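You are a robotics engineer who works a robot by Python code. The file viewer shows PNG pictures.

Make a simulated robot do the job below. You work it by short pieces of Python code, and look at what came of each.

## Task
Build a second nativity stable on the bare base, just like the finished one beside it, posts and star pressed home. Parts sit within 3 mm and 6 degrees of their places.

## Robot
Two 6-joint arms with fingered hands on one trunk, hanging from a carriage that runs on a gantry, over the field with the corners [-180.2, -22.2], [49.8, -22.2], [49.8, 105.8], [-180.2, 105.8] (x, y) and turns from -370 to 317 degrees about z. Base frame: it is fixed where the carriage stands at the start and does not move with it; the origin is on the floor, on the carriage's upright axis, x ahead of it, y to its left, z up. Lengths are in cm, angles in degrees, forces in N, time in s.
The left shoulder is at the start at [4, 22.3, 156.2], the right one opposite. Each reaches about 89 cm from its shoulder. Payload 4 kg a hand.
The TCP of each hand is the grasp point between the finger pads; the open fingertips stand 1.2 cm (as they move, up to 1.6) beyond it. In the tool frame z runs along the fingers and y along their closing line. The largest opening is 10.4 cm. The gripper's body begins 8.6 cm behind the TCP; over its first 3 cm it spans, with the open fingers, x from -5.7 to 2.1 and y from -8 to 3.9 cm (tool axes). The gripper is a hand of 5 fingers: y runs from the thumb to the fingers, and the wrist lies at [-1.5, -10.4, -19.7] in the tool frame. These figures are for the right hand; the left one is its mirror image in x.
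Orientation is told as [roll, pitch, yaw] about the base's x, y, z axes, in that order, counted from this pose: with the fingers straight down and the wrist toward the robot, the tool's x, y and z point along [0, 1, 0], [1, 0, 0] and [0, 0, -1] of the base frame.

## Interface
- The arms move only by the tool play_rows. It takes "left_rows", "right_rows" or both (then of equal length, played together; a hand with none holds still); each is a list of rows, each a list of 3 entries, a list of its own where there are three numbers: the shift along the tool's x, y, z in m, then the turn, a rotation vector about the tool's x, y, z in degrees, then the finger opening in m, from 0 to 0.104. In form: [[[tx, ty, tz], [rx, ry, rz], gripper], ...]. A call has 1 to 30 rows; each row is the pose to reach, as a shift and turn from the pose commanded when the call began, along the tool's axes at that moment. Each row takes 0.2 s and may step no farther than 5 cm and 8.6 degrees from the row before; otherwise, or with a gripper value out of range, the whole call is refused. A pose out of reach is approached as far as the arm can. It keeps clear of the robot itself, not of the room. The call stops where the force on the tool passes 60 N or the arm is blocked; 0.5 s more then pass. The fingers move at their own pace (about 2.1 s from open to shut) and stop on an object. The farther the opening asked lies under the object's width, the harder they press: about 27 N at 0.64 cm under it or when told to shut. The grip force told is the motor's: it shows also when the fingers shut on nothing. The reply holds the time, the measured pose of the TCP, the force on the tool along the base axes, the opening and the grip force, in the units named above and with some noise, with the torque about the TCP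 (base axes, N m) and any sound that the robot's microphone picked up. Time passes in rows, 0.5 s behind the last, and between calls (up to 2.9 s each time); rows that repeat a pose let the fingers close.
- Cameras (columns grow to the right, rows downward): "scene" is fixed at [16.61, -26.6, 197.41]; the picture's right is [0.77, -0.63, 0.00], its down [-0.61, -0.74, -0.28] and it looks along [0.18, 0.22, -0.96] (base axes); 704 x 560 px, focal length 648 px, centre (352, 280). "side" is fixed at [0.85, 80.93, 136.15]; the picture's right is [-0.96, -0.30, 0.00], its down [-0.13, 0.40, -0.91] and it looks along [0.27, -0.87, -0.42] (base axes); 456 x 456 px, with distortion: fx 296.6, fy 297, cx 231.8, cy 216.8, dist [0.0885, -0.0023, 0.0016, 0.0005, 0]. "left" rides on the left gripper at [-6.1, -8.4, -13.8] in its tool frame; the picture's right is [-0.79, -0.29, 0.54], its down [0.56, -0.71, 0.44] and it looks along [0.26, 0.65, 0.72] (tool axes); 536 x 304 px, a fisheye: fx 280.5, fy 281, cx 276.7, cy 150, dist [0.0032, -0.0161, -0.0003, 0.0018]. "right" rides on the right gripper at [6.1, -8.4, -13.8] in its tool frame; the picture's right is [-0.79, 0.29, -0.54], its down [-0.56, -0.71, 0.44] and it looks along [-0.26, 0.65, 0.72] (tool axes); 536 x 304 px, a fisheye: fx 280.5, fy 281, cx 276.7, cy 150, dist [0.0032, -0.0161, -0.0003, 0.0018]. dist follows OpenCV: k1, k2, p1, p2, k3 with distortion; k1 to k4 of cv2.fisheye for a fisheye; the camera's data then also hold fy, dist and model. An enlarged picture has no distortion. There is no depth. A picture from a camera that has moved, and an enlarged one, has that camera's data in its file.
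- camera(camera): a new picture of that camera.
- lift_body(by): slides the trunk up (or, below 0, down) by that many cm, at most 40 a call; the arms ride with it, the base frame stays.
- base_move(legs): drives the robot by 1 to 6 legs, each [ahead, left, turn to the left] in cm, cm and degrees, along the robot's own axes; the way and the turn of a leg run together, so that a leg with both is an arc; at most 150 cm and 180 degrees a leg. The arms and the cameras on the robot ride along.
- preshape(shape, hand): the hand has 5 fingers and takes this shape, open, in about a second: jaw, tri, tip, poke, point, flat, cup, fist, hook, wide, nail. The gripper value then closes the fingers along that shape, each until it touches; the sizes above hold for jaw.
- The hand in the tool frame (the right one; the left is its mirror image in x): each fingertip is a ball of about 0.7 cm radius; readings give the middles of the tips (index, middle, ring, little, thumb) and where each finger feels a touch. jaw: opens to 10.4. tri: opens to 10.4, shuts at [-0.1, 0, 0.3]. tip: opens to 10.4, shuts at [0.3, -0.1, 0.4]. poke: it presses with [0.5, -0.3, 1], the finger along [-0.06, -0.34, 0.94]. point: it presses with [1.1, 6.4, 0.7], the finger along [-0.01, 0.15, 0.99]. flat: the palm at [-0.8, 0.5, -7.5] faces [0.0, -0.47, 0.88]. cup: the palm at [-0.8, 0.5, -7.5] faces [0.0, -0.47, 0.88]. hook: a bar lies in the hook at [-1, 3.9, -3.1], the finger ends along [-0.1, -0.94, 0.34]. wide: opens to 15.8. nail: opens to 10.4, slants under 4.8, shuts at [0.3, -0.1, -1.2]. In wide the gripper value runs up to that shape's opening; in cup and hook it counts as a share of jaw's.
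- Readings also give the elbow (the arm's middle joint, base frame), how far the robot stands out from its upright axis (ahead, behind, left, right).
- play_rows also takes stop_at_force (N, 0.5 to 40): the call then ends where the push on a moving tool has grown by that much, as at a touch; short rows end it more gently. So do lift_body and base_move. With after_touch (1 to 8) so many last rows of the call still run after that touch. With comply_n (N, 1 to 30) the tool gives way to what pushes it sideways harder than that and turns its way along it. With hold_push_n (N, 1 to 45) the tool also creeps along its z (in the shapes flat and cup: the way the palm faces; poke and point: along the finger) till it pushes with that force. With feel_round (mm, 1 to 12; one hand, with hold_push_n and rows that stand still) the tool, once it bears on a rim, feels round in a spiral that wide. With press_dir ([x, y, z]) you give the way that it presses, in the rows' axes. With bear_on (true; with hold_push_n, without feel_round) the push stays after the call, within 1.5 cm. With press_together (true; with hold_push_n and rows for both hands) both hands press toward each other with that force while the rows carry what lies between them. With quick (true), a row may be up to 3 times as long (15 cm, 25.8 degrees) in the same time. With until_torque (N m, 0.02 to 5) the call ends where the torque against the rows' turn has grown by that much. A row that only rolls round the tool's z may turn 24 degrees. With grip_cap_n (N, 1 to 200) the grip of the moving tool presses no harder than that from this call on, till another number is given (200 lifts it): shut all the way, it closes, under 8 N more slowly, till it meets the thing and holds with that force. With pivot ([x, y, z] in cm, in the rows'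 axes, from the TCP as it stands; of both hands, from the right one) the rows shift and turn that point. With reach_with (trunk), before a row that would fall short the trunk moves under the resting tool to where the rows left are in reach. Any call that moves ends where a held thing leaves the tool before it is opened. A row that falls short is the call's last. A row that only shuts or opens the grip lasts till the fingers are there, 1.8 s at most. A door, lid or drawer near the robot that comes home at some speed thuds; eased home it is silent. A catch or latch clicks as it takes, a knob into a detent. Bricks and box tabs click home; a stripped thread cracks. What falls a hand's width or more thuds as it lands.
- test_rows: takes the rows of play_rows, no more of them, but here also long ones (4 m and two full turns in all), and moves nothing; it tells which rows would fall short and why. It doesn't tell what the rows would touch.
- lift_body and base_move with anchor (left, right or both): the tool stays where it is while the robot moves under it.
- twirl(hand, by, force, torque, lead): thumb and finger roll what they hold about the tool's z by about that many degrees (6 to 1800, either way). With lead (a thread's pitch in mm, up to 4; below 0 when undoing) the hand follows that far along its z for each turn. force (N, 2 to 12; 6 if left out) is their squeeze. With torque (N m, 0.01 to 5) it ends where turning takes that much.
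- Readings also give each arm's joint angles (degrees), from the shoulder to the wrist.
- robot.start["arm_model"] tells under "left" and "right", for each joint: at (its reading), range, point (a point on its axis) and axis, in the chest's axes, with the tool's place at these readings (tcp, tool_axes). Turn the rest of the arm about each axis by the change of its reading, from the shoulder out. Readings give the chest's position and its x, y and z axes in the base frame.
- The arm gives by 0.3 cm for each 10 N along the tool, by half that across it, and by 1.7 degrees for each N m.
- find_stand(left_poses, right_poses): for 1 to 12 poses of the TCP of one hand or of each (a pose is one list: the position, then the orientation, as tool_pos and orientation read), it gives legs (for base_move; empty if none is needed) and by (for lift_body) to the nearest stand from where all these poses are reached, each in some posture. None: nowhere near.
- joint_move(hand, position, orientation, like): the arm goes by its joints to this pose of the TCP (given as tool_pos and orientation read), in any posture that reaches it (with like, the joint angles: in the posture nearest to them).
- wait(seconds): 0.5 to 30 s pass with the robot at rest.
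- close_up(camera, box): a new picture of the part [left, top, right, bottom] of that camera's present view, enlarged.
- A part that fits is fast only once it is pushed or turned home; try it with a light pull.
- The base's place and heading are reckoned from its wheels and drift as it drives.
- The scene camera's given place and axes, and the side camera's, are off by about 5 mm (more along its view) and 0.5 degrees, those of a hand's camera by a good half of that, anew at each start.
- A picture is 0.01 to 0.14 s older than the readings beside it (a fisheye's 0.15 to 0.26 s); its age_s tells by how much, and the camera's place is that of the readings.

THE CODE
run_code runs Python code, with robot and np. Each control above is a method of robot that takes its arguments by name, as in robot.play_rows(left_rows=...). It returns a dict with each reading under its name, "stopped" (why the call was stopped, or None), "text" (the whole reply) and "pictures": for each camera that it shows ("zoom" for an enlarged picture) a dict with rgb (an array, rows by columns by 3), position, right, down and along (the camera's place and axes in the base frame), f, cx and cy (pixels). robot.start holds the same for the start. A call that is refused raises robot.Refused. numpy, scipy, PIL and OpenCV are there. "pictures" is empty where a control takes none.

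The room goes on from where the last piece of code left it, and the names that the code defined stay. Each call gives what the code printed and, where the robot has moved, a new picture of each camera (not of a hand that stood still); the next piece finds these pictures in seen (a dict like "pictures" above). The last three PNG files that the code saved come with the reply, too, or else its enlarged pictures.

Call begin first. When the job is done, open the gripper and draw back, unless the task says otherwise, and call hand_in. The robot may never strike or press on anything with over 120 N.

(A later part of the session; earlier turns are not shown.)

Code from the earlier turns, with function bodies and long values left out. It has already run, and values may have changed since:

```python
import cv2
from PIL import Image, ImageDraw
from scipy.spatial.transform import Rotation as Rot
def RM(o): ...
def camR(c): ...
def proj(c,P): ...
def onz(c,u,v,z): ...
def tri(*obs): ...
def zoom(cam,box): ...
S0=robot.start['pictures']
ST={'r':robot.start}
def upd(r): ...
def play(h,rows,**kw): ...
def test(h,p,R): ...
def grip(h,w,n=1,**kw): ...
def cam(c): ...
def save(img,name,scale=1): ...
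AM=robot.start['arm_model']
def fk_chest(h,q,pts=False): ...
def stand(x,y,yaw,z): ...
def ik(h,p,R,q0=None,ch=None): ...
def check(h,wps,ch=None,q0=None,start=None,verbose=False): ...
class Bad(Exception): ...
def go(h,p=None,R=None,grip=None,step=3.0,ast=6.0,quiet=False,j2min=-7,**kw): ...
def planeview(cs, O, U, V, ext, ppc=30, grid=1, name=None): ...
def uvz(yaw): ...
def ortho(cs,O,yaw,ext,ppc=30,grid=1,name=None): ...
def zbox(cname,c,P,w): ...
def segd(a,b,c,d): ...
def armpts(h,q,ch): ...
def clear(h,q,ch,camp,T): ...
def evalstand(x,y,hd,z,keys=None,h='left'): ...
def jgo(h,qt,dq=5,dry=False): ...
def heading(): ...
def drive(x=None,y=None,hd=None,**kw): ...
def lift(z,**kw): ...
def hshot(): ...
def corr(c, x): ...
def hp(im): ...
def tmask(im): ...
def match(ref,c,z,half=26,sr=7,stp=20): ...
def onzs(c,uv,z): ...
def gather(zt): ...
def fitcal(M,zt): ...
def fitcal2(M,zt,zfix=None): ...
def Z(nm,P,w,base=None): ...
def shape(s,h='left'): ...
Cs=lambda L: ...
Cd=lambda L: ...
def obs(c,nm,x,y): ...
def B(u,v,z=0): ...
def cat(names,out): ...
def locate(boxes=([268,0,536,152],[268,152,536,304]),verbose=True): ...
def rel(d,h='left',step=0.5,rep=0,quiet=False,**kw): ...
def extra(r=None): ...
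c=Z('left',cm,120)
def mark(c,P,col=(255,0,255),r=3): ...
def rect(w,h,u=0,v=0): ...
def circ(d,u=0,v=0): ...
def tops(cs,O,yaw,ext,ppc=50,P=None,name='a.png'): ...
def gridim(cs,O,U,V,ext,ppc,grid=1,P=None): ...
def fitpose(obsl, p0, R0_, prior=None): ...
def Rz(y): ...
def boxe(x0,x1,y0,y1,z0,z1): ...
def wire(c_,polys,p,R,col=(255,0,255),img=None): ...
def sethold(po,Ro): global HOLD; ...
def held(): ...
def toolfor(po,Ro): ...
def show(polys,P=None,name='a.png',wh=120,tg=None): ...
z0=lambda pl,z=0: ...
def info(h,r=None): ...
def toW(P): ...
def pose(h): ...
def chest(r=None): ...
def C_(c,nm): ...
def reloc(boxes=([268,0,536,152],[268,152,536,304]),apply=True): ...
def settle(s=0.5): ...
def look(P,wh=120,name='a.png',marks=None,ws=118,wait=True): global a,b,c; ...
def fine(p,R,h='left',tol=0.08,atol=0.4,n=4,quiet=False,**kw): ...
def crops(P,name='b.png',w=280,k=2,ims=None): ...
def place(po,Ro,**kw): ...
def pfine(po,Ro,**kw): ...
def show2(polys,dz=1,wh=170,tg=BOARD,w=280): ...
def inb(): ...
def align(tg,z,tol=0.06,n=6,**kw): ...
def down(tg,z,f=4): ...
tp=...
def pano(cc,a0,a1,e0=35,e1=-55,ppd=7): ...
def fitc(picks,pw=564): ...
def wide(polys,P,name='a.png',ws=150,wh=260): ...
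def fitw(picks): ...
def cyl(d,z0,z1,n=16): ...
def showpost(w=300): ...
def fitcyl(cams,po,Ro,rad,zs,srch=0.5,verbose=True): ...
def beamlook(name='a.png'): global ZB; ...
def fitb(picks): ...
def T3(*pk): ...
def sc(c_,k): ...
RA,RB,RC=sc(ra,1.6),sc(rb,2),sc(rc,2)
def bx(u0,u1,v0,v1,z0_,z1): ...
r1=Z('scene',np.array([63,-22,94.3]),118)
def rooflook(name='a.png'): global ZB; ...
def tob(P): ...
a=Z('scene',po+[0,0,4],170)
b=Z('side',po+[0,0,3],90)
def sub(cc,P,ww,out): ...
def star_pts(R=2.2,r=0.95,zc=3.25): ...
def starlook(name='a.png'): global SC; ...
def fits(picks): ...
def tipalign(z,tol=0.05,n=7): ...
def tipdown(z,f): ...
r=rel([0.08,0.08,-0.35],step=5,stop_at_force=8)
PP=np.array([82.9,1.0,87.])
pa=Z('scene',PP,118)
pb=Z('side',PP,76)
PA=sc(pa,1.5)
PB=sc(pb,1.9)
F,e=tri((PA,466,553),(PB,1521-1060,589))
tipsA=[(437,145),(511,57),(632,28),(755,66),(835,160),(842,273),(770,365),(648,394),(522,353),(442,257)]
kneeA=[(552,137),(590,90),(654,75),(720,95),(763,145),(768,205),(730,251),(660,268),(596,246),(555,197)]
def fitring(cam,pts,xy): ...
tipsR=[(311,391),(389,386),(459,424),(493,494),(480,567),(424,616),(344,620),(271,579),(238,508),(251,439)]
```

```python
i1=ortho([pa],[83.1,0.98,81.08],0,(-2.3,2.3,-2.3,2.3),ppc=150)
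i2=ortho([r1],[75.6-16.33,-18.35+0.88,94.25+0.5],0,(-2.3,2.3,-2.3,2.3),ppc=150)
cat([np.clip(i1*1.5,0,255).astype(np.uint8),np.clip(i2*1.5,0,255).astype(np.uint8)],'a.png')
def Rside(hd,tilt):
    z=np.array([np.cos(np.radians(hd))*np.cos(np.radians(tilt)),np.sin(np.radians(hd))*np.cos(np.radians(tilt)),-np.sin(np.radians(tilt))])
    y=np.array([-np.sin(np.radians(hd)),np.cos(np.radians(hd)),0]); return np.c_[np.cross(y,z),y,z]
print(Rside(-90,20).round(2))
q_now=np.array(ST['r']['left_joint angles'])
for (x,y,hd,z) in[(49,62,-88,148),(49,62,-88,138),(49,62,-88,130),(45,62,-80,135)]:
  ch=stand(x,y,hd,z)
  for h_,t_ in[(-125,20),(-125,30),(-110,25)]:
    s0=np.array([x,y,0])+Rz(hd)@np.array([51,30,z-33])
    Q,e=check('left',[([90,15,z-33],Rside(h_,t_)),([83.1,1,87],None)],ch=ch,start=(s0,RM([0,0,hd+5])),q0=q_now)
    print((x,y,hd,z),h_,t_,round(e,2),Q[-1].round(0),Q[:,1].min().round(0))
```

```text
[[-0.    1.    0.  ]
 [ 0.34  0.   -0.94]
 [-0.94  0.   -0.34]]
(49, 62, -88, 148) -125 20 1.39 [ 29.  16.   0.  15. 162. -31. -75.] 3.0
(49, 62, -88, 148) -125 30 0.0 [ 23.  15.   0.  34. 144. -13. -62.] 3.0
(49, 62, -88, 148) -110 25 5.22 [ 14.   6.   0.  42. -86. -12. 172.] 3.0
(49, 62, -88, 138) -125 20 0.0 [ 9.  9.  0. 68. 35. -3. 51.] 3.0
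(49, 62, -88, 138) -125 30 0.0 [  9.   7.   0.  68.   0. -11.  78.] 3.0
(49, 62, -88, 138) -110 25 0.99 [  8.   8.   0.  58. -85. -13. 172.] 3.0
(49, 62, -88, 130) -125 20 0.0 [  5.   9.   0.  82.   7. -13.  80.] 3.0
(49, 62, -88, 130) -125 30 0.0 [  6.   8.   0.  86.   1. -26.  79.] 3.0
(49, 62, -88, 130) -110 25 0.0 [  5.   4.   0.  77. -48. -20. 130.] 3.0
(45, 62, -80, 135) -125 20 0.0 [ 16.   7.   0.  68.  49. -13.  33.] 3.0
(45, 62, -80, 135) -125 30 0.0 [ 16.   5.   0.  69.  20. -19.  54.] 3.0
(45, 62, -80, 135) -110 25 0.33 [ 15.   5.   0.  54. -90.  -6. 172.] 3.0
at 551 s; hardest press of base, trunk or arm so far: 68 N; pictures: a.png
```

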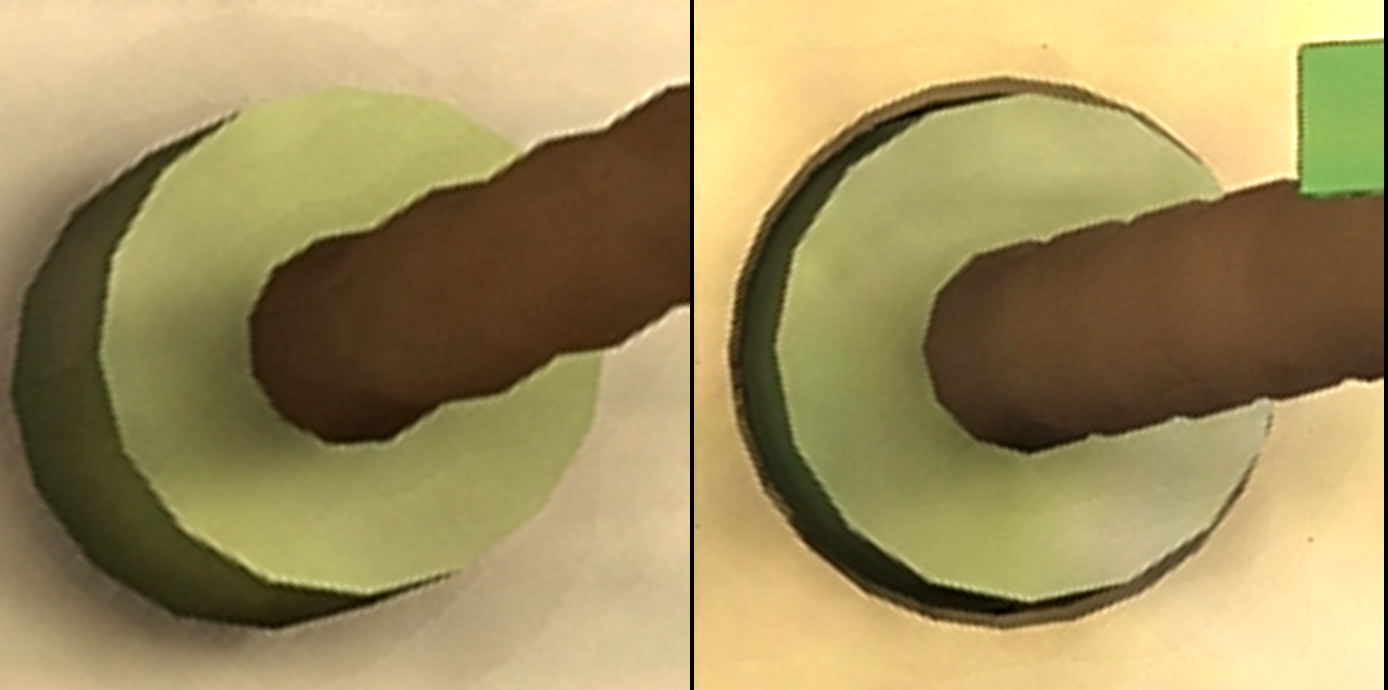

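```python
def jpts(h,q,ch):
    m=AM[h]; c,C=ch; R=np.eye(3); t=np.zeros(3); out=[]
    for i in range(7):
        p=R@np.array(m['point'][i])+t; out.append(c+C@p)
        ax=np.array(m['axis'][i],float)
        if np.linalg.norm(ax)>0:
            Ri=Rot.from_rotvec(R@ax*np.radians(q[i]-m['at'][i])).as_matrix(); R=Ri@R; t=Ri@(t-p)+p
    return np.array(out)
print(jpts('left',q_now,chest()).round(0).tolist())
PT=B(-16.28,1.02,-0.55)
for (x,y,hd,z) in[(49,62,-88,128),(49,64,-88,124),(49,58,-88,126)]:
  ch=stand(x,y,hd,z)
  for h_,t_ in[(-125,22),(-125,27)]:
    s0=np.array([x,y,0])+Rz(hd)@np.array([51,32,z-29])
    R_=Rside(h_,t_); G=np.array([83.1,1,87.5]); back=-R_[:,2]*[1,1,0]
    Q,e=check('left',[(G+back*9+[0,0,11],R_)],ch=ch,start=(s0,RM([0,0,hd+5])),q0=q_now)
    Q2,e2=check('left',[(G+back*9,R_),(G,R_),(G+[0,0,4],R_)],ch=ch,start=(G+back*9+[0,0,11],R_),q0=Q[-1])
    print((x,y,hd,z),h_,t_,round(e,2),round(e2,2),'turn end',Q[-1].round(0),'j2min',Q[:,1].min().round(0),Q2[:,1].min().round(0),'j6max',Q[:,5].max().round(0),Q2[:,5].max().round(0),'grasp',Q2[-2].round(0))
    print('    pts',jpts('left',Q2[-2],ch)[3:].round(0).tolist())
    for xx,yy in[(5,64),(0,64),(0,60)]:
        ch2=stand(xx,yy,hd,z); R2=Rside(h_+34.4,t_); s1=G+[0,0,4]+np.array([xx-x,yy-y,0])
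        Q3,e3=check('left',[(PT+[0,0,11],R2),(PT+[0,0,7.5],R2)],ch=ch2,start=(s1,R_),q0=Q2[-1])
        print('    place',(xx,yy),round(e3,2),Q3[-1].round(0),Q3[:,1].min().round(0),Q3[:,5].max().round(0),jpts('left',Q3[-1],ch2)[3:].round(0).tolist())
```

```text
[[46.0, 56.0, 148.0], [53.0, 56.0, 148.0], [53.0, 53.0, 138.0], [55.0, 42.0, 117.0], [55.0, 33.0, 122.0], [61.0, 20.0, 139.0], [61.0, 17.0, 135.0]]
(49, 62, -88, 128) -125 22 0.0 0.0 turn end [ -7.  28.   0. 113.   6. -33. 100.] j2min 3.0 10.0 j6max -33.0 -17.0 grasp [  5.  10.   0.  88.   5. -20.  81.]
    pts [[77.0, 53.0, 94.0], [78.0, 43.0, 92.0], [85.0, 22.0, 93.0], [86.0, 17.0, 92.0]]
    place (5, 64) 0.0 [ -6.   3.   0.  95. -61. -39. 147.] 2.0 -27.0 [[29.0, 62.0, 94.0], [30.0, 52.0, 90.0], [33.0, 31.0, 95.0], [36.0, 27.0, 94.0]]
    place (0, 64) 0.0 [ -6.  11.   0.  93. -55. -39. 149.] 11.0 -27.0 [[29.0, 62.0, 94.0], [30.0, 52.0, 91.0], [33.0, 31.0, 95.0], [36.0, 27.0, 94.0]]
    place (0, 60) 0.0 [-13.  13.   0.  99. -55. -40. 152.] 11.0 -27.0 [[30.0, 62.0, 95.0], [31.0, 52.0, 91.0], [33.0, 31.0, 95.0], [36.0, 27.0, 94.0]]
(49, 62, -88, 128) -125 27 0.0 0.0 turn end [ -5.  28.   0. 115.   7. -41.  95.] j2min 3.0 9.0 j6max -41.0 -24.0 grasp [  6.   9.   0.  90.   3. -27.  80.]
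    pts [[77.0, 53.0, 95.0], [78.0, 43.0, 92.0], [85.0, 22.0, 95.0], [85.0, 17.0, 93.0]]
    place (5, 64) 0.0 [ -5.   2.   0.  97. -54. -44. 135.] 1.0 -34.0 [[29.0, 61.0, 93.0], [29.0, 51.0, 91.0], [33.0, 30.0, 97.0], [36.0, 26.0, 95.0]]
    place (0, 64) 0.0 [ -5.  11.   0.  96. -47. -44. 138.] 10.0 -34.0 [[29.0, 61.0, 94.0], [29.0, 51.0, 91.0], [33.0, 30.0, 97.0], [36.0, 26.0, 95.0]]
    place (0, 60) 0.0 [-12.  12.   0. 102. -47. -44. 140.] 10.0 -34.0 [[30.0, 61.0, 94.0], [30.0, 51.0, 91.0], [33.0, 30.0, 97.0], [36.0, 26.0, 95.0]]
(49, 64, -88, 124) -125 22 0.0 0.0 turn end [ -2.  29.   0. 115.   9. -40.  98.] j2min 3.0 10.0 j6max -40.0 -24.0 grasp [  8.  10.   0.  91.   5. -27.  81.]
    pts [[78.0, 53.0, 91.0], [78.0, 43.0, 90.0], [85.0, 22.0, 93.0], [86.0, 17.0, 92.0]]
    place (5, 64) 0.0 [ -5.   2.   0. 102. -54. -44. 136.] 1.0 -34.0 [[29.0, 61.0, 89.0], [29.0, 51.0, 88.0], [33.0, 31.0, 95.0], [36.0, 27.0, 94.0]]
    place (0, 64) 0.0 [ -6.  12.   0. 101. -47. -44. 140.] 11.0 -34.0 [[29.0, 61.0, 90.0], [30.0, 51.0, 88.0], [33.0, 31.0, 95.0], [36.0, 27.0, 94.0]]
    place (0, 60) 0.0 [-13.  14.   0. 107. -48. -45. 143.] 11.0 -34.0 [[30.0, 62.0, 91.0], [31.0, 51.0, 88.0], [33.0, 31.0, 95.0], [36.0, 27.0, 94.0]]
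(49, 64, -88, 124) -125 27 0.0 0.0 turn end [  1.  29.   0. 116.  10. -48.  94.] j2min 3.0 10.0 j6max -48.0 -31.0 grasp [  9.  10.   0.  93.   3. -33.  79.]
    pts [[77.0, 52.0, 91.0], [78.0, 42.0, 90.0], [85.0, 22.0, 95.0], [85.0, 17.0, 93.0]]
    place (5, 64) 0.0 [ -4.   1.   0. 104. -48. -49. 126.] 0.0 -40.0 [[28.0, 60.0, 89.0], [28.0, 50.0, 88.0], [33.0, 30.0, 97.0], [36.0, 26.0, 95.0]]
    place (0, 64) 0.0 [ -4.  11.   0. 103. -41. -50. 130.] 10.0 -40.0 [[29.0, 60.0, 90.0], [29.0, 50.0, 89.0], [33.0, 30.0, 97.0], [36.0, 26.0, 95.0]]
    place (0, 60) 0.0 [-11.  13.   0. 110. -41. -50. 132.] 11.0 -40.0 [[30.0, 61.0, 91.0], [30.0, 50.0, 89.0], [33.0, 30.0, 97.0], [36.0, 26.0, 95.0]]
(49, 58, -88, 126) -125 22 0.0 0.0 turn end [-16.  37.   0. 120.  -2. -32. 115.] j2min 3.0 12.0 j6max -32.0 -17.0 grasp [ -2.  12.   0.  98.   3. -24.  86.]
    pts [[78.0, 53.0, 92.0], [79.0, 43.0, 90.0], [85.0, 22.0, 93.0], [86.0, 17.0, 92.0]]
    place (5, 64) 0.0 [ -6.   3.   0.  98. -57. -41. 141.] 2.0 -31.0 [[29.0, 61.0, 92.0], [29.0, 51.0, 89.0], [33.0, 31.0, 95.0], [36.0, 27.0, 94.0]]
    place (0, 64) 0.0 [ -6.  12.   0.  97. -51. -42. 144.] 12.0 -31.0 [[29.0, 62.0, 92.0], [30.0, 52.0, 89.0], [33.0, 31.0, 95.0], [36.0, 27.0, 94.0]]
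    place (0, 60) 0.0 [-13.  13.   0. 103. -51. -42. 147.] 13.0 -31.0 [[30.0, 62.0, 93.0], [31.0, 52.0, 90.0], [33.0, 31.0, 95.0], [36.0, 27.0, 94.0]]
(49, 58, -88, 126) -125 27 0.0 0.0 turn end [-14.  36.   0. 123.   3. -40. 108.] j2min 3.0 11.0 j6max -40.0 -25.0 grasp [ -1.  11.   0. 100.   2. -31.  83.]
    pts [[78.0, 53.0, 92.0], [79.0, 43.0, 91.0], [85.0, 22.0, 95.0], [85.0, 17.0, 93.0]]
    place (5, 64) 0.0 [ -5.   1.   0. 101. -51. -46. 131.] 1.0 -38.0 [[28.0, 61.0, 91.0], [29.0, 50.0, 90.0], [33.0, 30.0, 97.0], [36.0, 26.0, 95.0]]
    place (0, 64) 0.0 [ -5.  11.   0. 100. -44. -47. 133.] 11.0 -38.0 [[29.0, 61.0, 92.0], [29.0, 51.0, 90.0], [33.0, 30.0, 97.0], [36.0, 26.0, 95.0]]
    place (0, 60) 0.0 [-12.  13.   0. 106. -44. -47. 136.] 13.0 -38.0 [[30.0, 61.0, 93.0], [30.0, 51.0, 90.0], [33.0, 30.0, 97.0], [36.0, 26.0, 95.0]]
at 551 s; hardest press of base, trunk or arm so far: 68 N; pictures: none, as the robot has not moved
```

```python
drive(48.5,62)
G=np.array([83.1,0.98,87.6]); RS=Rside(-125,25); back=np.array([np.cos(np.radians(55)),np.sin(np.radians(55)),0])
tp=G+back*10+[0,0,30]
Q,e=check('left',[(tp,RS)]); print(Q.round(0),e); print(test('left',tp,RS))
for q in Q[::2]: print(jpts('left',q,chest())[3:].round(0).tolist())
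```

```text
drive [41.86, 61.14, -89.0] [42.24, 61.2, 148.02] -89.09 [71.95, 10.1, 119.36] [-0.8, -1.3, -82.7] stopped in leg 1: the robot was blocked (the scanner: something stands in the base's way); the commanded pose is now the measured one
Traceback (most recent call last):
  File "code129", line 1, in <module>
    drive(48.5,62)
    ~~~~~^^^^^^^^^
  File "code15", line 10, in drive
    if r['stopped']: raise Bad(r['text'])
                     ^^^^^^^^^^^^^^^^^^^^
Bad: time: 556.8
left_tool_pos: [71.95, 10.1, 119.36]
left_orientation: [-0.8, -1.3, -82.7]
left_wrist_force: [-0.1, -0.9, -0.5]
left_torque: [-0.01, 0.01, 0.02]
left_width: 3.33
left_grip_force: 0.1
left_shape: tri
left_fingertips: [[-0.75, 2.44, 0.35], [1.03, 2.35, 0.41], [2.61, -0.66, -5.6], [4.14, -1.02, -6.24], [0.01, -2.47, 0.27]]
left_joint angles: [20.0, 2.7, 0.0, 120.1, -0.7, -102.0, 6.2]
left_elbow: [66.34, 42.93, 116.91]
right_tool_pos: [-11.29, 7.81, 130.56]
right_orientation: [-32.3, -12.9, -78.4]
right_wrist_force: [-0.5, 0.2, 0.2]
right_torque: [-0.01, -0.03, 0.01]
right_width: 10.36
right_grip_force: 0.0
right_shape: jaw
right_fingertips: [[1.12, 5.73, 0.24], [-0.89, 5.88, 0.38], [-3.06, 5.91, 0.03], [-5.46, 5.54, -1.8], [0.06, -5.97, 0.2]]
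right_joint angles: [-7.5, 81.0, 0.0, 118.2, 27.1, -53.1, 28.9]
right_elbow: [-14.19, 53.94, 142.13]
trunk travel left (down, up): [-65.3, 14.7]
robot x, y, heading: [41.86, 61.14, -89.0]
stands out: [59.5, 9.4, 35.5, 63.5]
chest position: [42.24, 61.2, 148.02]
chest axes: [[0.0159, -0.9999, 0.0], [0.9999, 0.0159, 0.0], [0.0, 0.0, 1.0]]
hardest press of base, trunk or arm so far: 68 N
stops so far: 4
stopped in leg 1: the robot was blocked (the scanner: something stands in the base's way); the commanded pose is now the measured one
at 557 s; hardest press of base, trunk or arm so far: 68 N; pictures: scene, right, left, side
```

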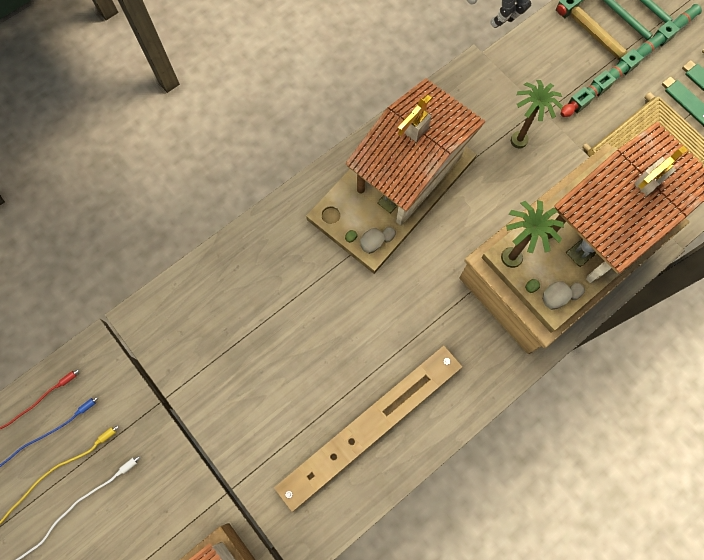

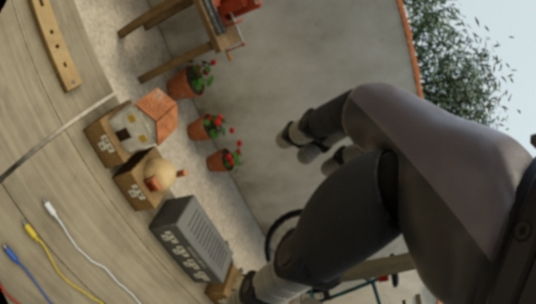

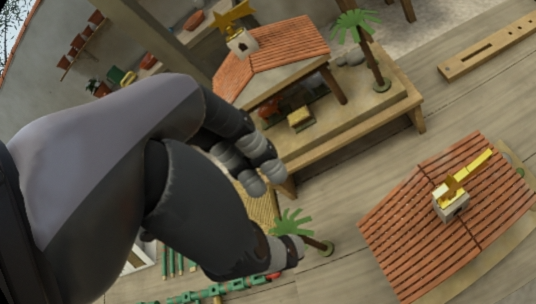

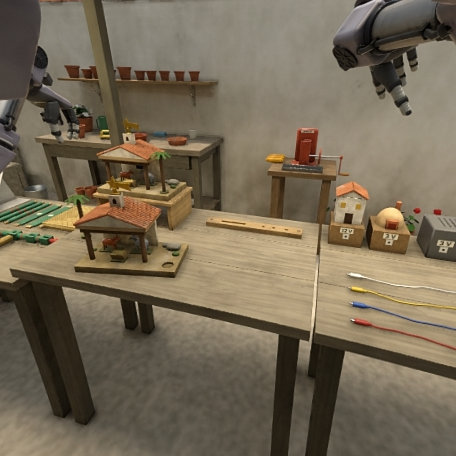

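```python
s=C_(S0['scene'],'scene')
for (u,v) in[(170,88),(108,18)]: print('floor',onz(s,u,v,0).round(0))
for (u,v) in[(130,0)]: print([onz(s,u,v,z).round(0).tolist() for z in(30,45,60,75)])
print('table edge',[onz(s,u,v,80).round(0).tolist() for u,v in[(475,45),(486,53),(560,0),(105,320),(0,390)]])
save(np.hstack([cv2.resize(S0['left']['rgb'],None,fx=1.5,fy=1.5),cv2.resize(S0['right']['rgb'],None,fx=1.5,fy=1.5)]),'a.png')
print(S0['left']['position'],S0['left']['along'])
save(cv2.resize(S0['scene']['rgb'],None,fx=1.5,fy=1.5),'b.png')
print(robot.start['text'][:1500])
```

```text
floor [ 49. 112.   0.]
floor [ 48. 150.   0.]
[[52.0, 125.0, 30.0], [49.0, 111.0, 45.0], [46.0, 97.0, 60.0], [43.0, 84.0, 75.0]]
table edge [[92.0, 23.0, 80.0], [92.0, 20.0, 80.0], [113.0, 20.0, 80.0], [-2.0, 23.0, 80.0], [-23.0, 24.0, 80.0]]
[ 52.79   5.26 111.89] [ 0.65  0.26 -0.72]
time: 0.0
left_tool_pos: [61.2, 11.41, 98.2]
left_orientation: [-0.1, 0.0, 0.0]
left_wrist_force: [0.0, -0.5, 0.5]
left_torque: [0.03, 0.02, -0.03]
left_width: 10.35
left_grip_force: 0.0
left_shape: jaw
left_fingertips: [[-1.07, 5.71, 0.3], [0.96, 5.92, 0.42], [3.11, 5.81, -0.03], [5.45, 5.43, -1.75], [-0.08, -5.85, 0.2]]
left_joint angles: [25.3, -15.6, 0.0, 48.4, -24.8, -39.0, 16.5]
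left_elbow: [20.95, 12.94, 127.81]
right_tool_pos: [49.71, -37.47, 111.5]
right_orientation: [0.0, 0.0, 0.0]
right_wrist_force: [0.1, -0.4, 0.3]
right_torque: [-0.02, 0.01, -0.03]
right_width: 10.36
right_grip_force: 0.0
right_shape: jaw
right_fingertips: [[1.12, 5.73, 0.24], [-0.89, 5.88, 0.38], [-3.06, 5.91, 0.03], [-5.46, 5.54, -1.8], [0.06, -5.97, 0.2]]
right_joint angles: [2.5, 21.3, 0.0, 105.9, 18.5, -70.5, 6.0]
right_elbow: [8.19, -34.67, 124.52]
trunk travel left (down, up): [-73.5, 6.5]
robot x, y, heading: [-0.02, 0.27, -0.1]
stands out: [68.8, 9.4, 29.1, 43.7]
chest position: [-0.04, 0.01, 156.2]
chest axes: [[1.0, 0.0, 0.0], [0.0, 1.0, 0.0], [0.0, 0.0, 1.0]]
at 557 s; hardest press of base, trunk or arm so far: 68 N; pictures: a.png, b.png
```

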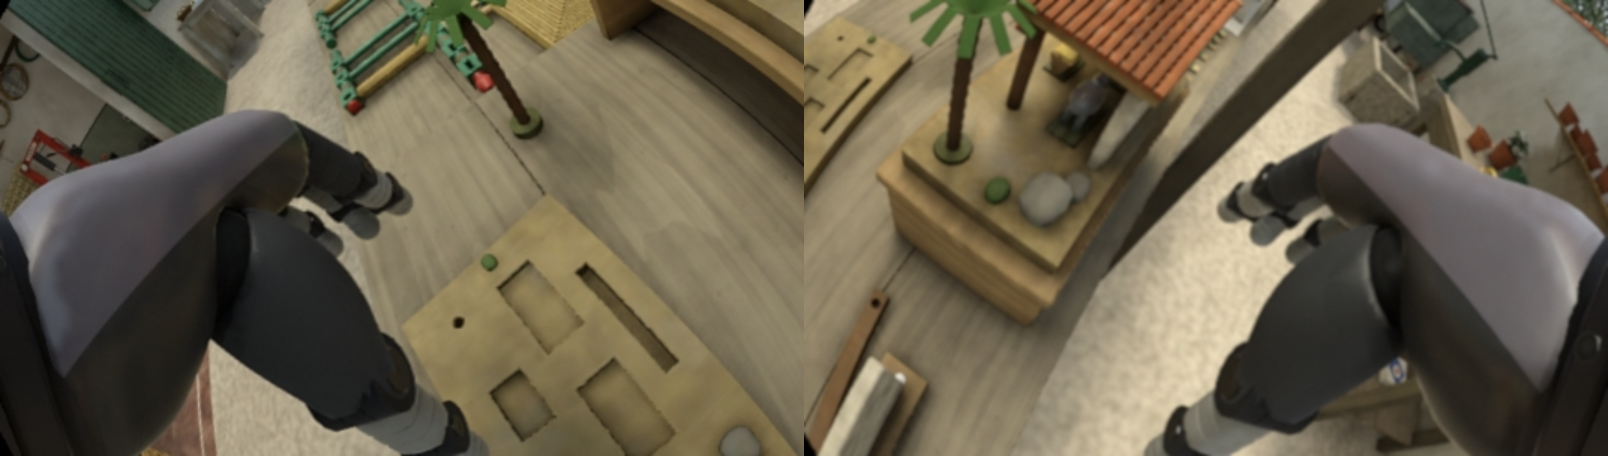

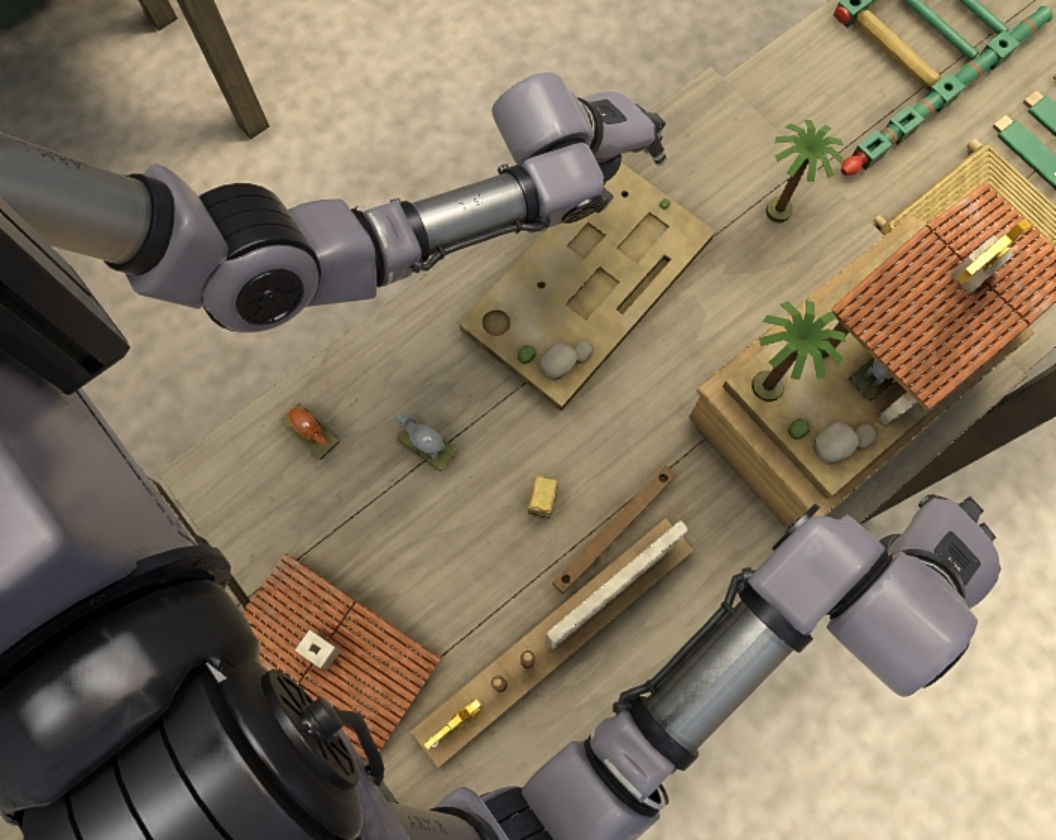

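```python
G=np.array([83.1,0.98,87.6]); RS=Rside(-125,25); back=np.array([np.cos(np.radians(55)),np.sin(np.radians(55)),0])
tp=G+back*10+[0,0,30]
Q,e=check('left',[(tp,RS)]); print(Q.round(0),e); print(test('left',tp,RS))
pts=[]
for q in Q[::2]: p_=jpts('left',q,chest()); print(p_[3:].round(0).tolist()); pts+=list(p_[3:])
c0,C0=chest(); ch=(c0+[0,0,-22],C0)
Q2,e2=check('left',[(G+back*10,RS),(G,RS),(G+[0,0,4],RS)],ch=ch,start=(tp+[0,0,-22],RS),q0=Q[-1]); print(Q2.round(0),e2)
for q in Q2[::2]: p_=jpts('left',q,ch); print(p_[3:].round(0).tolist()); pts+=list(p_[3:])
s=sc(C_(S0['scene'],'scene'),1.3); s2=C_(seen['scene'],'scene')
save(cv2.resize(S0['side']['rgb'],None,fx=2,fy=2,interpolation=cv2.INTER_CUBIC),'a.png')
save(wire(sc(s2,1.5),[[(p[0],p[1],0),(p[0],p[1],p[2])] for p in pts],np.zeros(3),np.eye(3)),'b.png')
```

```text
[[  20.    3.    0.  120.   -1. -102.    6.]
 [  15.   14.    0.  123.   11.  -94.   23.]
 [   8.   26.    0.  124.   21.  -82.   39.]
 [   0.   36.    0.  123.   25.  -67.   55.]
 [  -7.   44.    0.  121.   25.  -52.   71.]
 [ -13.   49.    0.  117.   20.  -39.   88.]
 [ -16.   50.    0.  112.   11.  -28.  106.]
 [ -18.   50.    0.  106.   -3.  -20.  128.]] 2.5234788160990587e-11
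every row is in reach
left fingertips at the last pose, as now bent (base frame): [[90.4, 7.2, 118.2], [90.8, 7.8, 116.5], [91.8, 14.6, 117.6], [92.2, 15.8, 116.4], [86.6, 10.4, 117.4]]
[[66.0, 43.0, 117.0], [66.0, 34.0, 122.0], [72.0, 21.0, 139.0], [73.0, 18.0, 135.0]]
[[80.0, 51.0, 118.0], [78.0, 41.0, 122.0], [80.0, 24.0, 136.0], [80.0, 20.0, 132.0]]
[[89.0, 58.0, 123.0], [87.0, 48.0, 124.0], [85.0, 27.0, 132.0], [85.0, 23.0, 129.0]]
[[91.0, 61.0, 126.0], [91.0, 51.0, 124.0], [90.0, 30.0, 127.0], [90.0, 25.0, 125.0]]
[[-18.  50.   0. 106.  -3. -20. 128.]
 [-15.  42.   0. 101.   1. -17. 117.]
 [-13.  37.   0.  96.   4. -13. 108.]
 [ -5.  29.   0.  95.  12. -20.  92.]
 [  3.  22.   0.  91.  12. -24.  84.]
 [  3.  24.   0.  97.  12. -30.  88.]] 7.258333815106169e-11
[[91.0, 62.0, 104.0], [91.0, 52.0, 101.0], [91.0, 30.0, 103.0], [91.0, 25.0, 101.0]]
[[85.0, 61.0, 98.0], [86.0, 52.0, 95.0], [91.0, 30.0, 95.0], [91.0, 25.0, 93.0]]
[[78.0, 53.0, 94.0], [79.0, 43.0, 92.0], [85.0, 22.0, 95.0], [86.0, 17.0, 93.0]]
at 557 s; hardest press of base, trunk or arm so far: 68 N; pictures: scene, side, a.png, b.png
```

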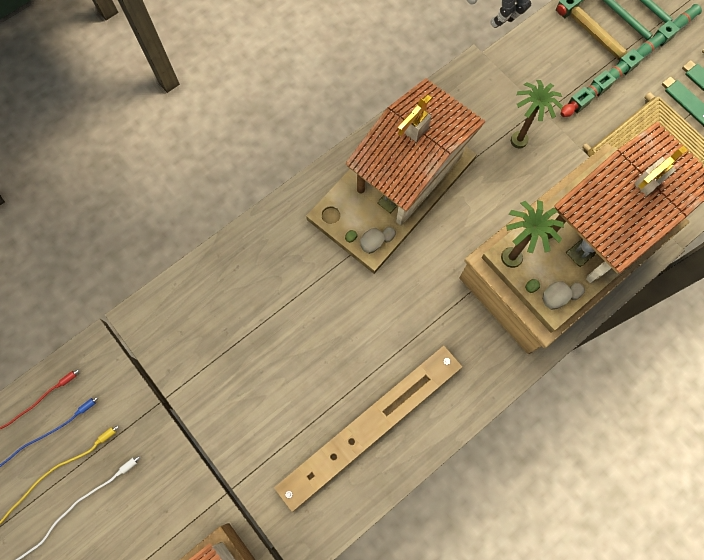

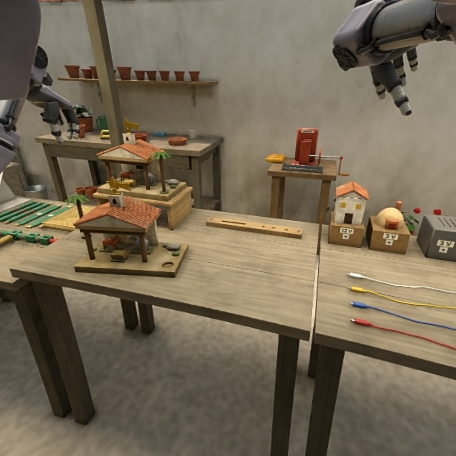

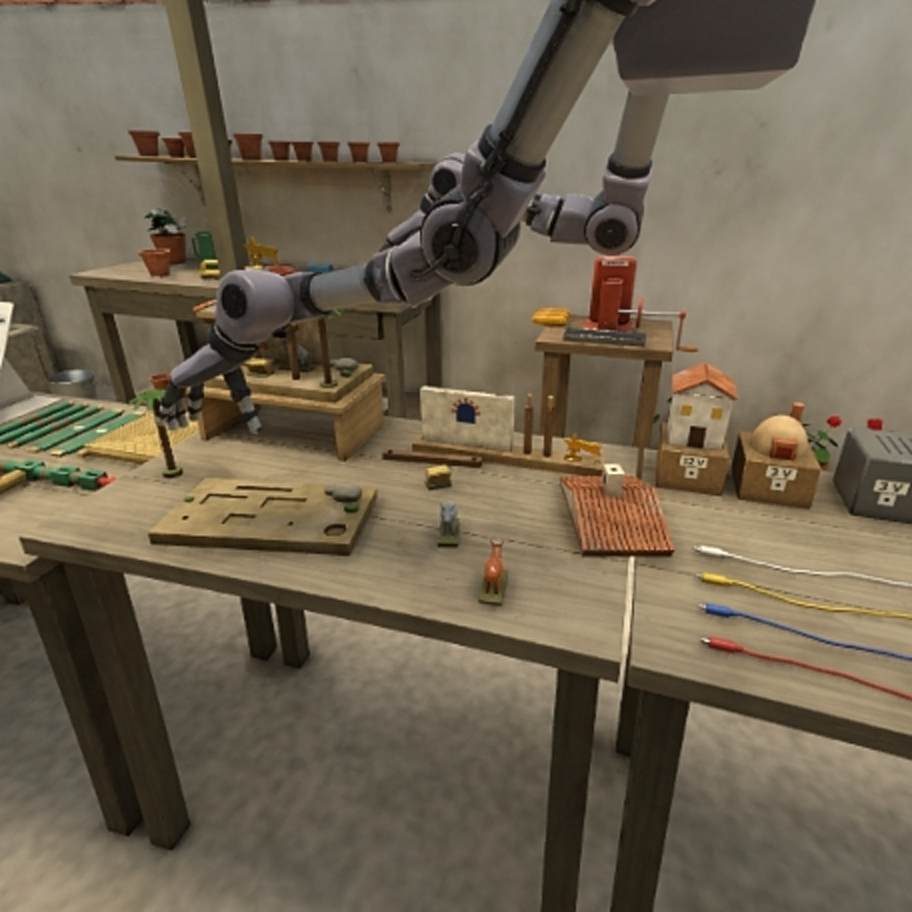

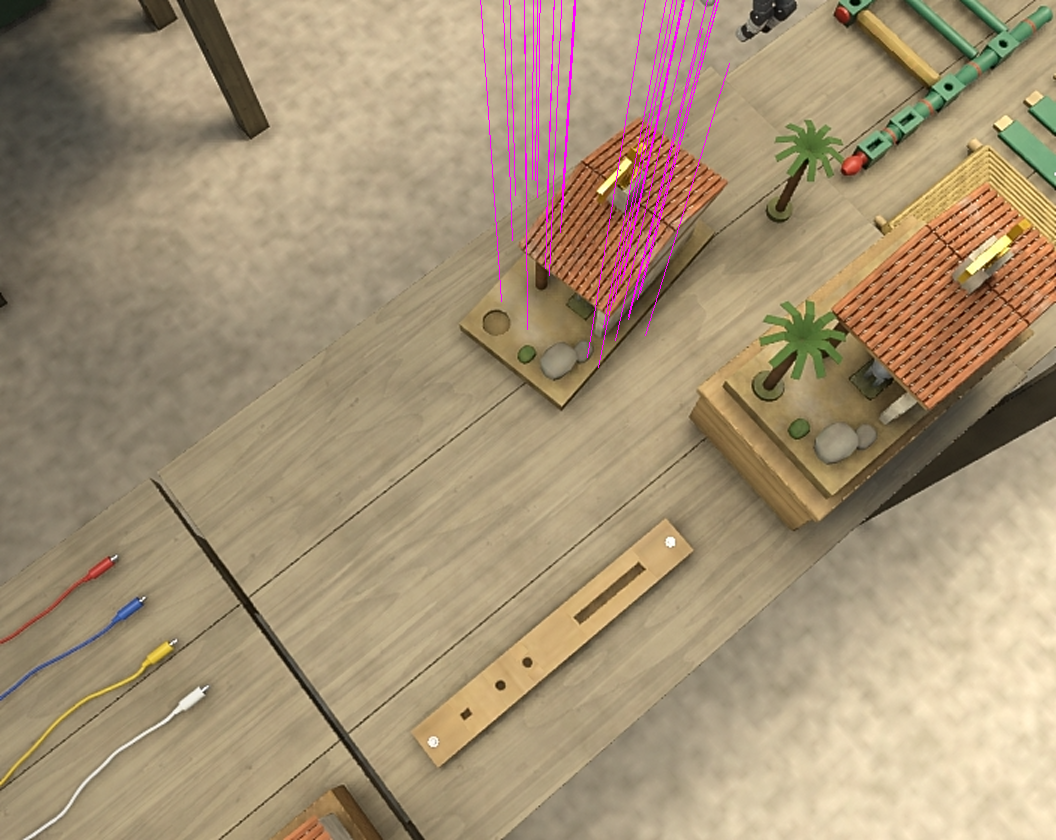

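```python
s=C_(S0['left'],'left')
P=np.array([[x,y,z] for x in(75,85,95) for y in(30,45,62) for z in(90,105,120,135)],float)
uv=proj(s,P); im=Image.fromarray(cv2.resize(S0['left']['rgb'],None,fx=2.5,fy=2.5,interpolation=cv2.INTER_CUBIC)); d=ImageDraw.Draw(im)
for p_,(u,v) in zip(P,uv*2.5):
    d.ellipse([u-3,v-3,u+3,v+3],outline='cyan'); d.text((u+4,v),','.join(str(int(k)) for k in p_),fill='yellow')
im.save('a.png')
```

```text
at 557 s; hardest press of base, trunk or arm so far: 68 N; pictures: a.png
```

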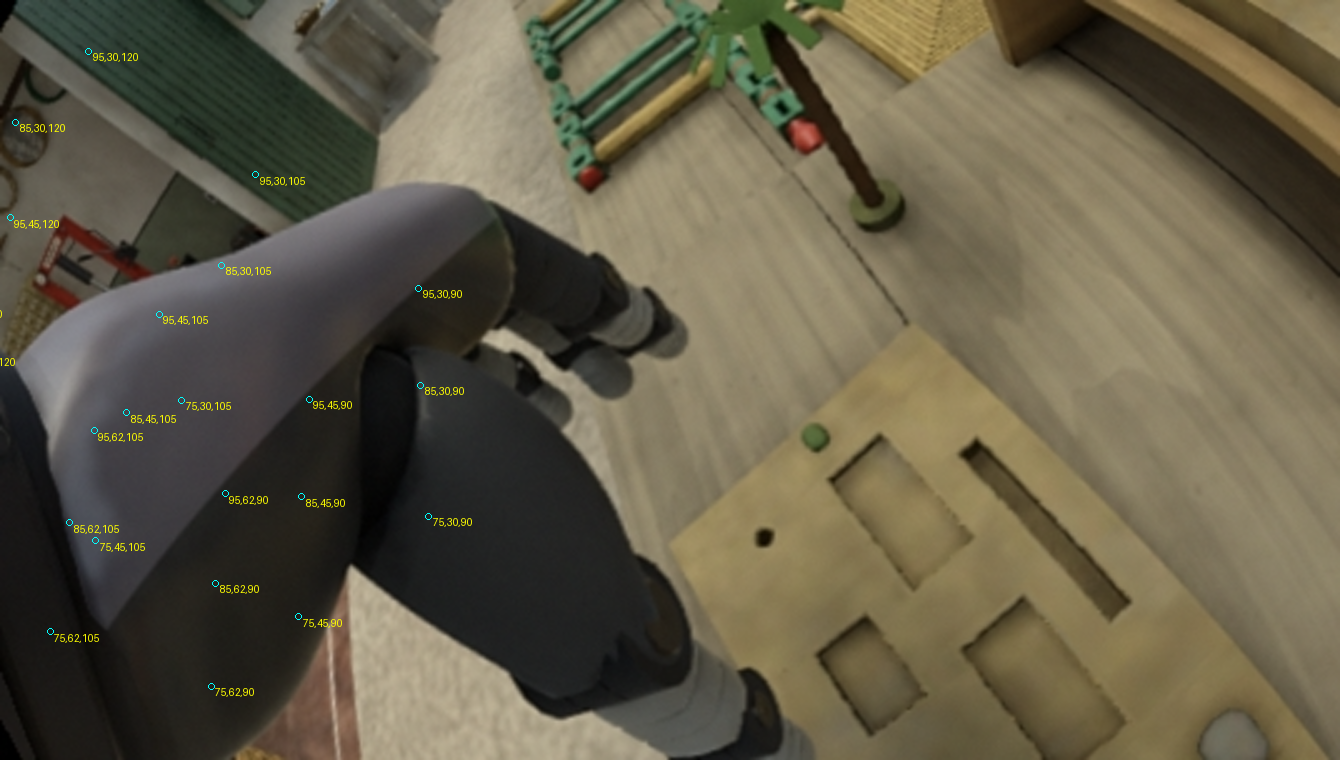

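```python
pr_,Rr_=pose('right')
for p_,o in[([-11,8,131],[-20,-40,-10]),([-11,10,131],[0,-45,0]),([-5,12,131],[0,-45,0]),([-5,12,131],[-20,-30,0])]:
    Q,e=check('right',[(p_,o)]); R_=RM(o)
    al=R_@np.array([-0.26,0.65,0.72])
    print(p_,o,round(e,2),Q[-1].round(0),Q[:,1].min().round(0),Q[:,5].max().round(0),'cam along',al.round(2),[jpts('right',q,chest())[3].round(0).tolist() for q in Q[::3]],jpts('right',Q[-1],chest())[3:].round(0).tolist())
```

```text
[-11, 8, 131] [-20, -40, -10] 3.17 [  47.   58.    0.   48.  120. -102.  -90.] 58.0 -24.0 cam along [ 0.78 -0.64 -0.03] [[-14.0, 54.0, 142.0], [-13.0, 51.0, 155.0], [-12.0, 48.0, 138.0]] [[-9.0, 41.0, 138.0], [-16.0, 34.0, 139.0], [-30.0, 17.0, 139.0], [-25.0, 14.0, 138.0]]
[-11, 10, 131] [0, -45, 0] 5.65 [  50.   56.    0.   45.  120. -115.  -79.] 55.0 -31.0 cam along [ 0.97 -0.26 -0.05] [[-14.0, 54.0, 142.0], [-14.0, 53.0, 153.0], [-11.0, 45.0, 138.0], [-8.0, 40.0, 138.0]] [[-8.0, 40.0, 138.0], [-16.0, 33.0, 138.0], [-29.0, 15.0, 139.0], [-24.0, 14.0, 138.0]]
[-5, 12, 131] [0, -45, 0] 2.92 [  44.   55.    0.   54.  127. -115.  -74.] 55.0 -31.0 cam along [ 0.97 -0.26 -0.05] [[-14.0, 54.0, 142.0], [-14.0, 53.0, 152.0], [-13.0, 49.0, 139.0], [-8.0, 40.0, 136.0]] [[-8.0, 40.0, 136.0], [-14.0, 32.0, 137.0], [-25.0, 13.0, 138.0], [-20.0, 13.0, 137.0]]
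[-5, 12, 131] [-20, -30, 0] 3.58 [ 30.  65.   0.  74. 129. -96. -86.] 65.0 -34.0 cam along [ 0.86 -0.49 -0.18] [[-14.0, 54.0, 142.0], [-14.0, 53.0, 149.0], [-14.0, 53.0, 147.0]] [[-11.0, 47.0, 137.0], [-16.0, 38.0, 140.0], [-24.0, 17.0, 142.0], [-19.0, 16.0, 140.0]]
at 557 s; hardest press of base, trunk or arm so far: 68 N; pictures: none, as the robot has not moved
```

```python
tp=G+back*8.5+[0,-2,29]
r=go('left',tp,RS,step=1.2,ast=3.5,stop_at_force=8); print(r['stopped']); extra()
print(ST['r']['left_joint angles'],ST['r']['left_elbow'],ST['r']['hardest press of base, trunk or arm so far'] if 'hardest press of base, trunk or arm so far' in ST['r'] else '')
```

```text
t 564.0 pos [ 87.92   5.85 116.44] ori [-65.3  -0.1 -35. ] F [-0.2, 0.4, 0.1] T [-0.02, 0.01, -0.01] w 3.33 g 0.0 
None
   | left_fingertips: [[-0.75, 2.44, 0.35], [1.03, 2.35, 0.41], [2.61, -0.66, -5.6], [4.14, -1.02, -6.24], [0.01, -2.47, 0.27]]
[-8.1, 40.1, 0.0, 103.3, 11.1, -24.8, 104.9] [86.61, 58.64, 121.42] 68 N
at 564 s; hardest press of base, trunk or arm so far: 68 N; pictures: scene, left, side
```

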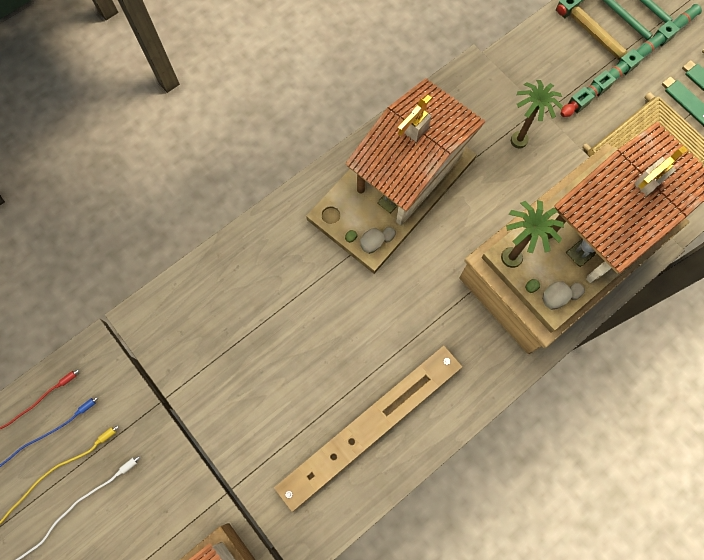

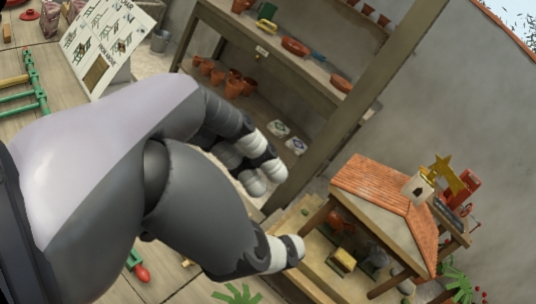

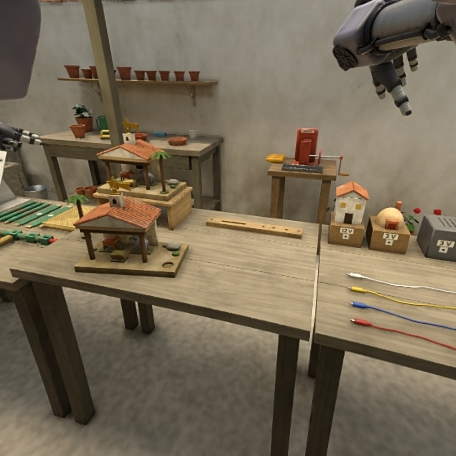

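```python
go('left',G+back*9+[0,0,29],RS,step=1.2)
r=lift(136,stop_at_force=8)
if not r['stopped']: r=lift(126,stop_at_force=8)
info('left'); print(ST['r']['left_joint angles'],ST['r']['left_elbow'],ST['r']['right_tool_pos'])
def palmw(yaw=0):
    L=cyl(3.33,0,1.05)+cyl(1.35,1.05,1.06)+[[(0,0,0),(0,0,15)]]
    for k in range(10):
        a_=np.radians(36*k+yaw); d=np.array([np.cos(a_),np.sin(a_),0]); L.append([tuple(d*0+[0,0,14.9]),tuple(d*2.19+[0,0,16.35]),tuple(d*4.19+[0,0,15.0])])
    return L
PALM=palmw(); PF=np.array([83.1,0.98,80.05])
look(PF+[0,0,8],260,name=None,ws=170)
cat([wire(k,PALM,PF,Rz(12)) for k in(a,b,c)],'a.png')
```

```text
t 564.9 pos [ 88.39   8.41 116.57] ori [-64.6   0.  -34.8] F [0.4, 0.5, 0.4] T [0.04, -0.02, 0.03] w 3.33 g 0.0 
lift [42.18, 61.22, 136.14] [88.44, 8.29, 104.54] None
lift [42.34, 61.18, 126.1] [88.52, 8.38, 94.43] None
t 580.0 pos [88.52  8.38 94.43] ori [-64.6  -0.2 -35. ] F [-0.2, -0.1, 0.3] T [-0.03, -0.02, 0.02] w 3.33 g 0.1 
[-14.7, 45.3, 0.0, 105.1, 3.1, -21.5, 117.6] [89.06, 60.76, 102.09] [-11.32, 7.81, 108.46]
at 581 s; hardest press of base, trunk or arm so far: 68 N; pictures: scene, right, left, side, a.png
```

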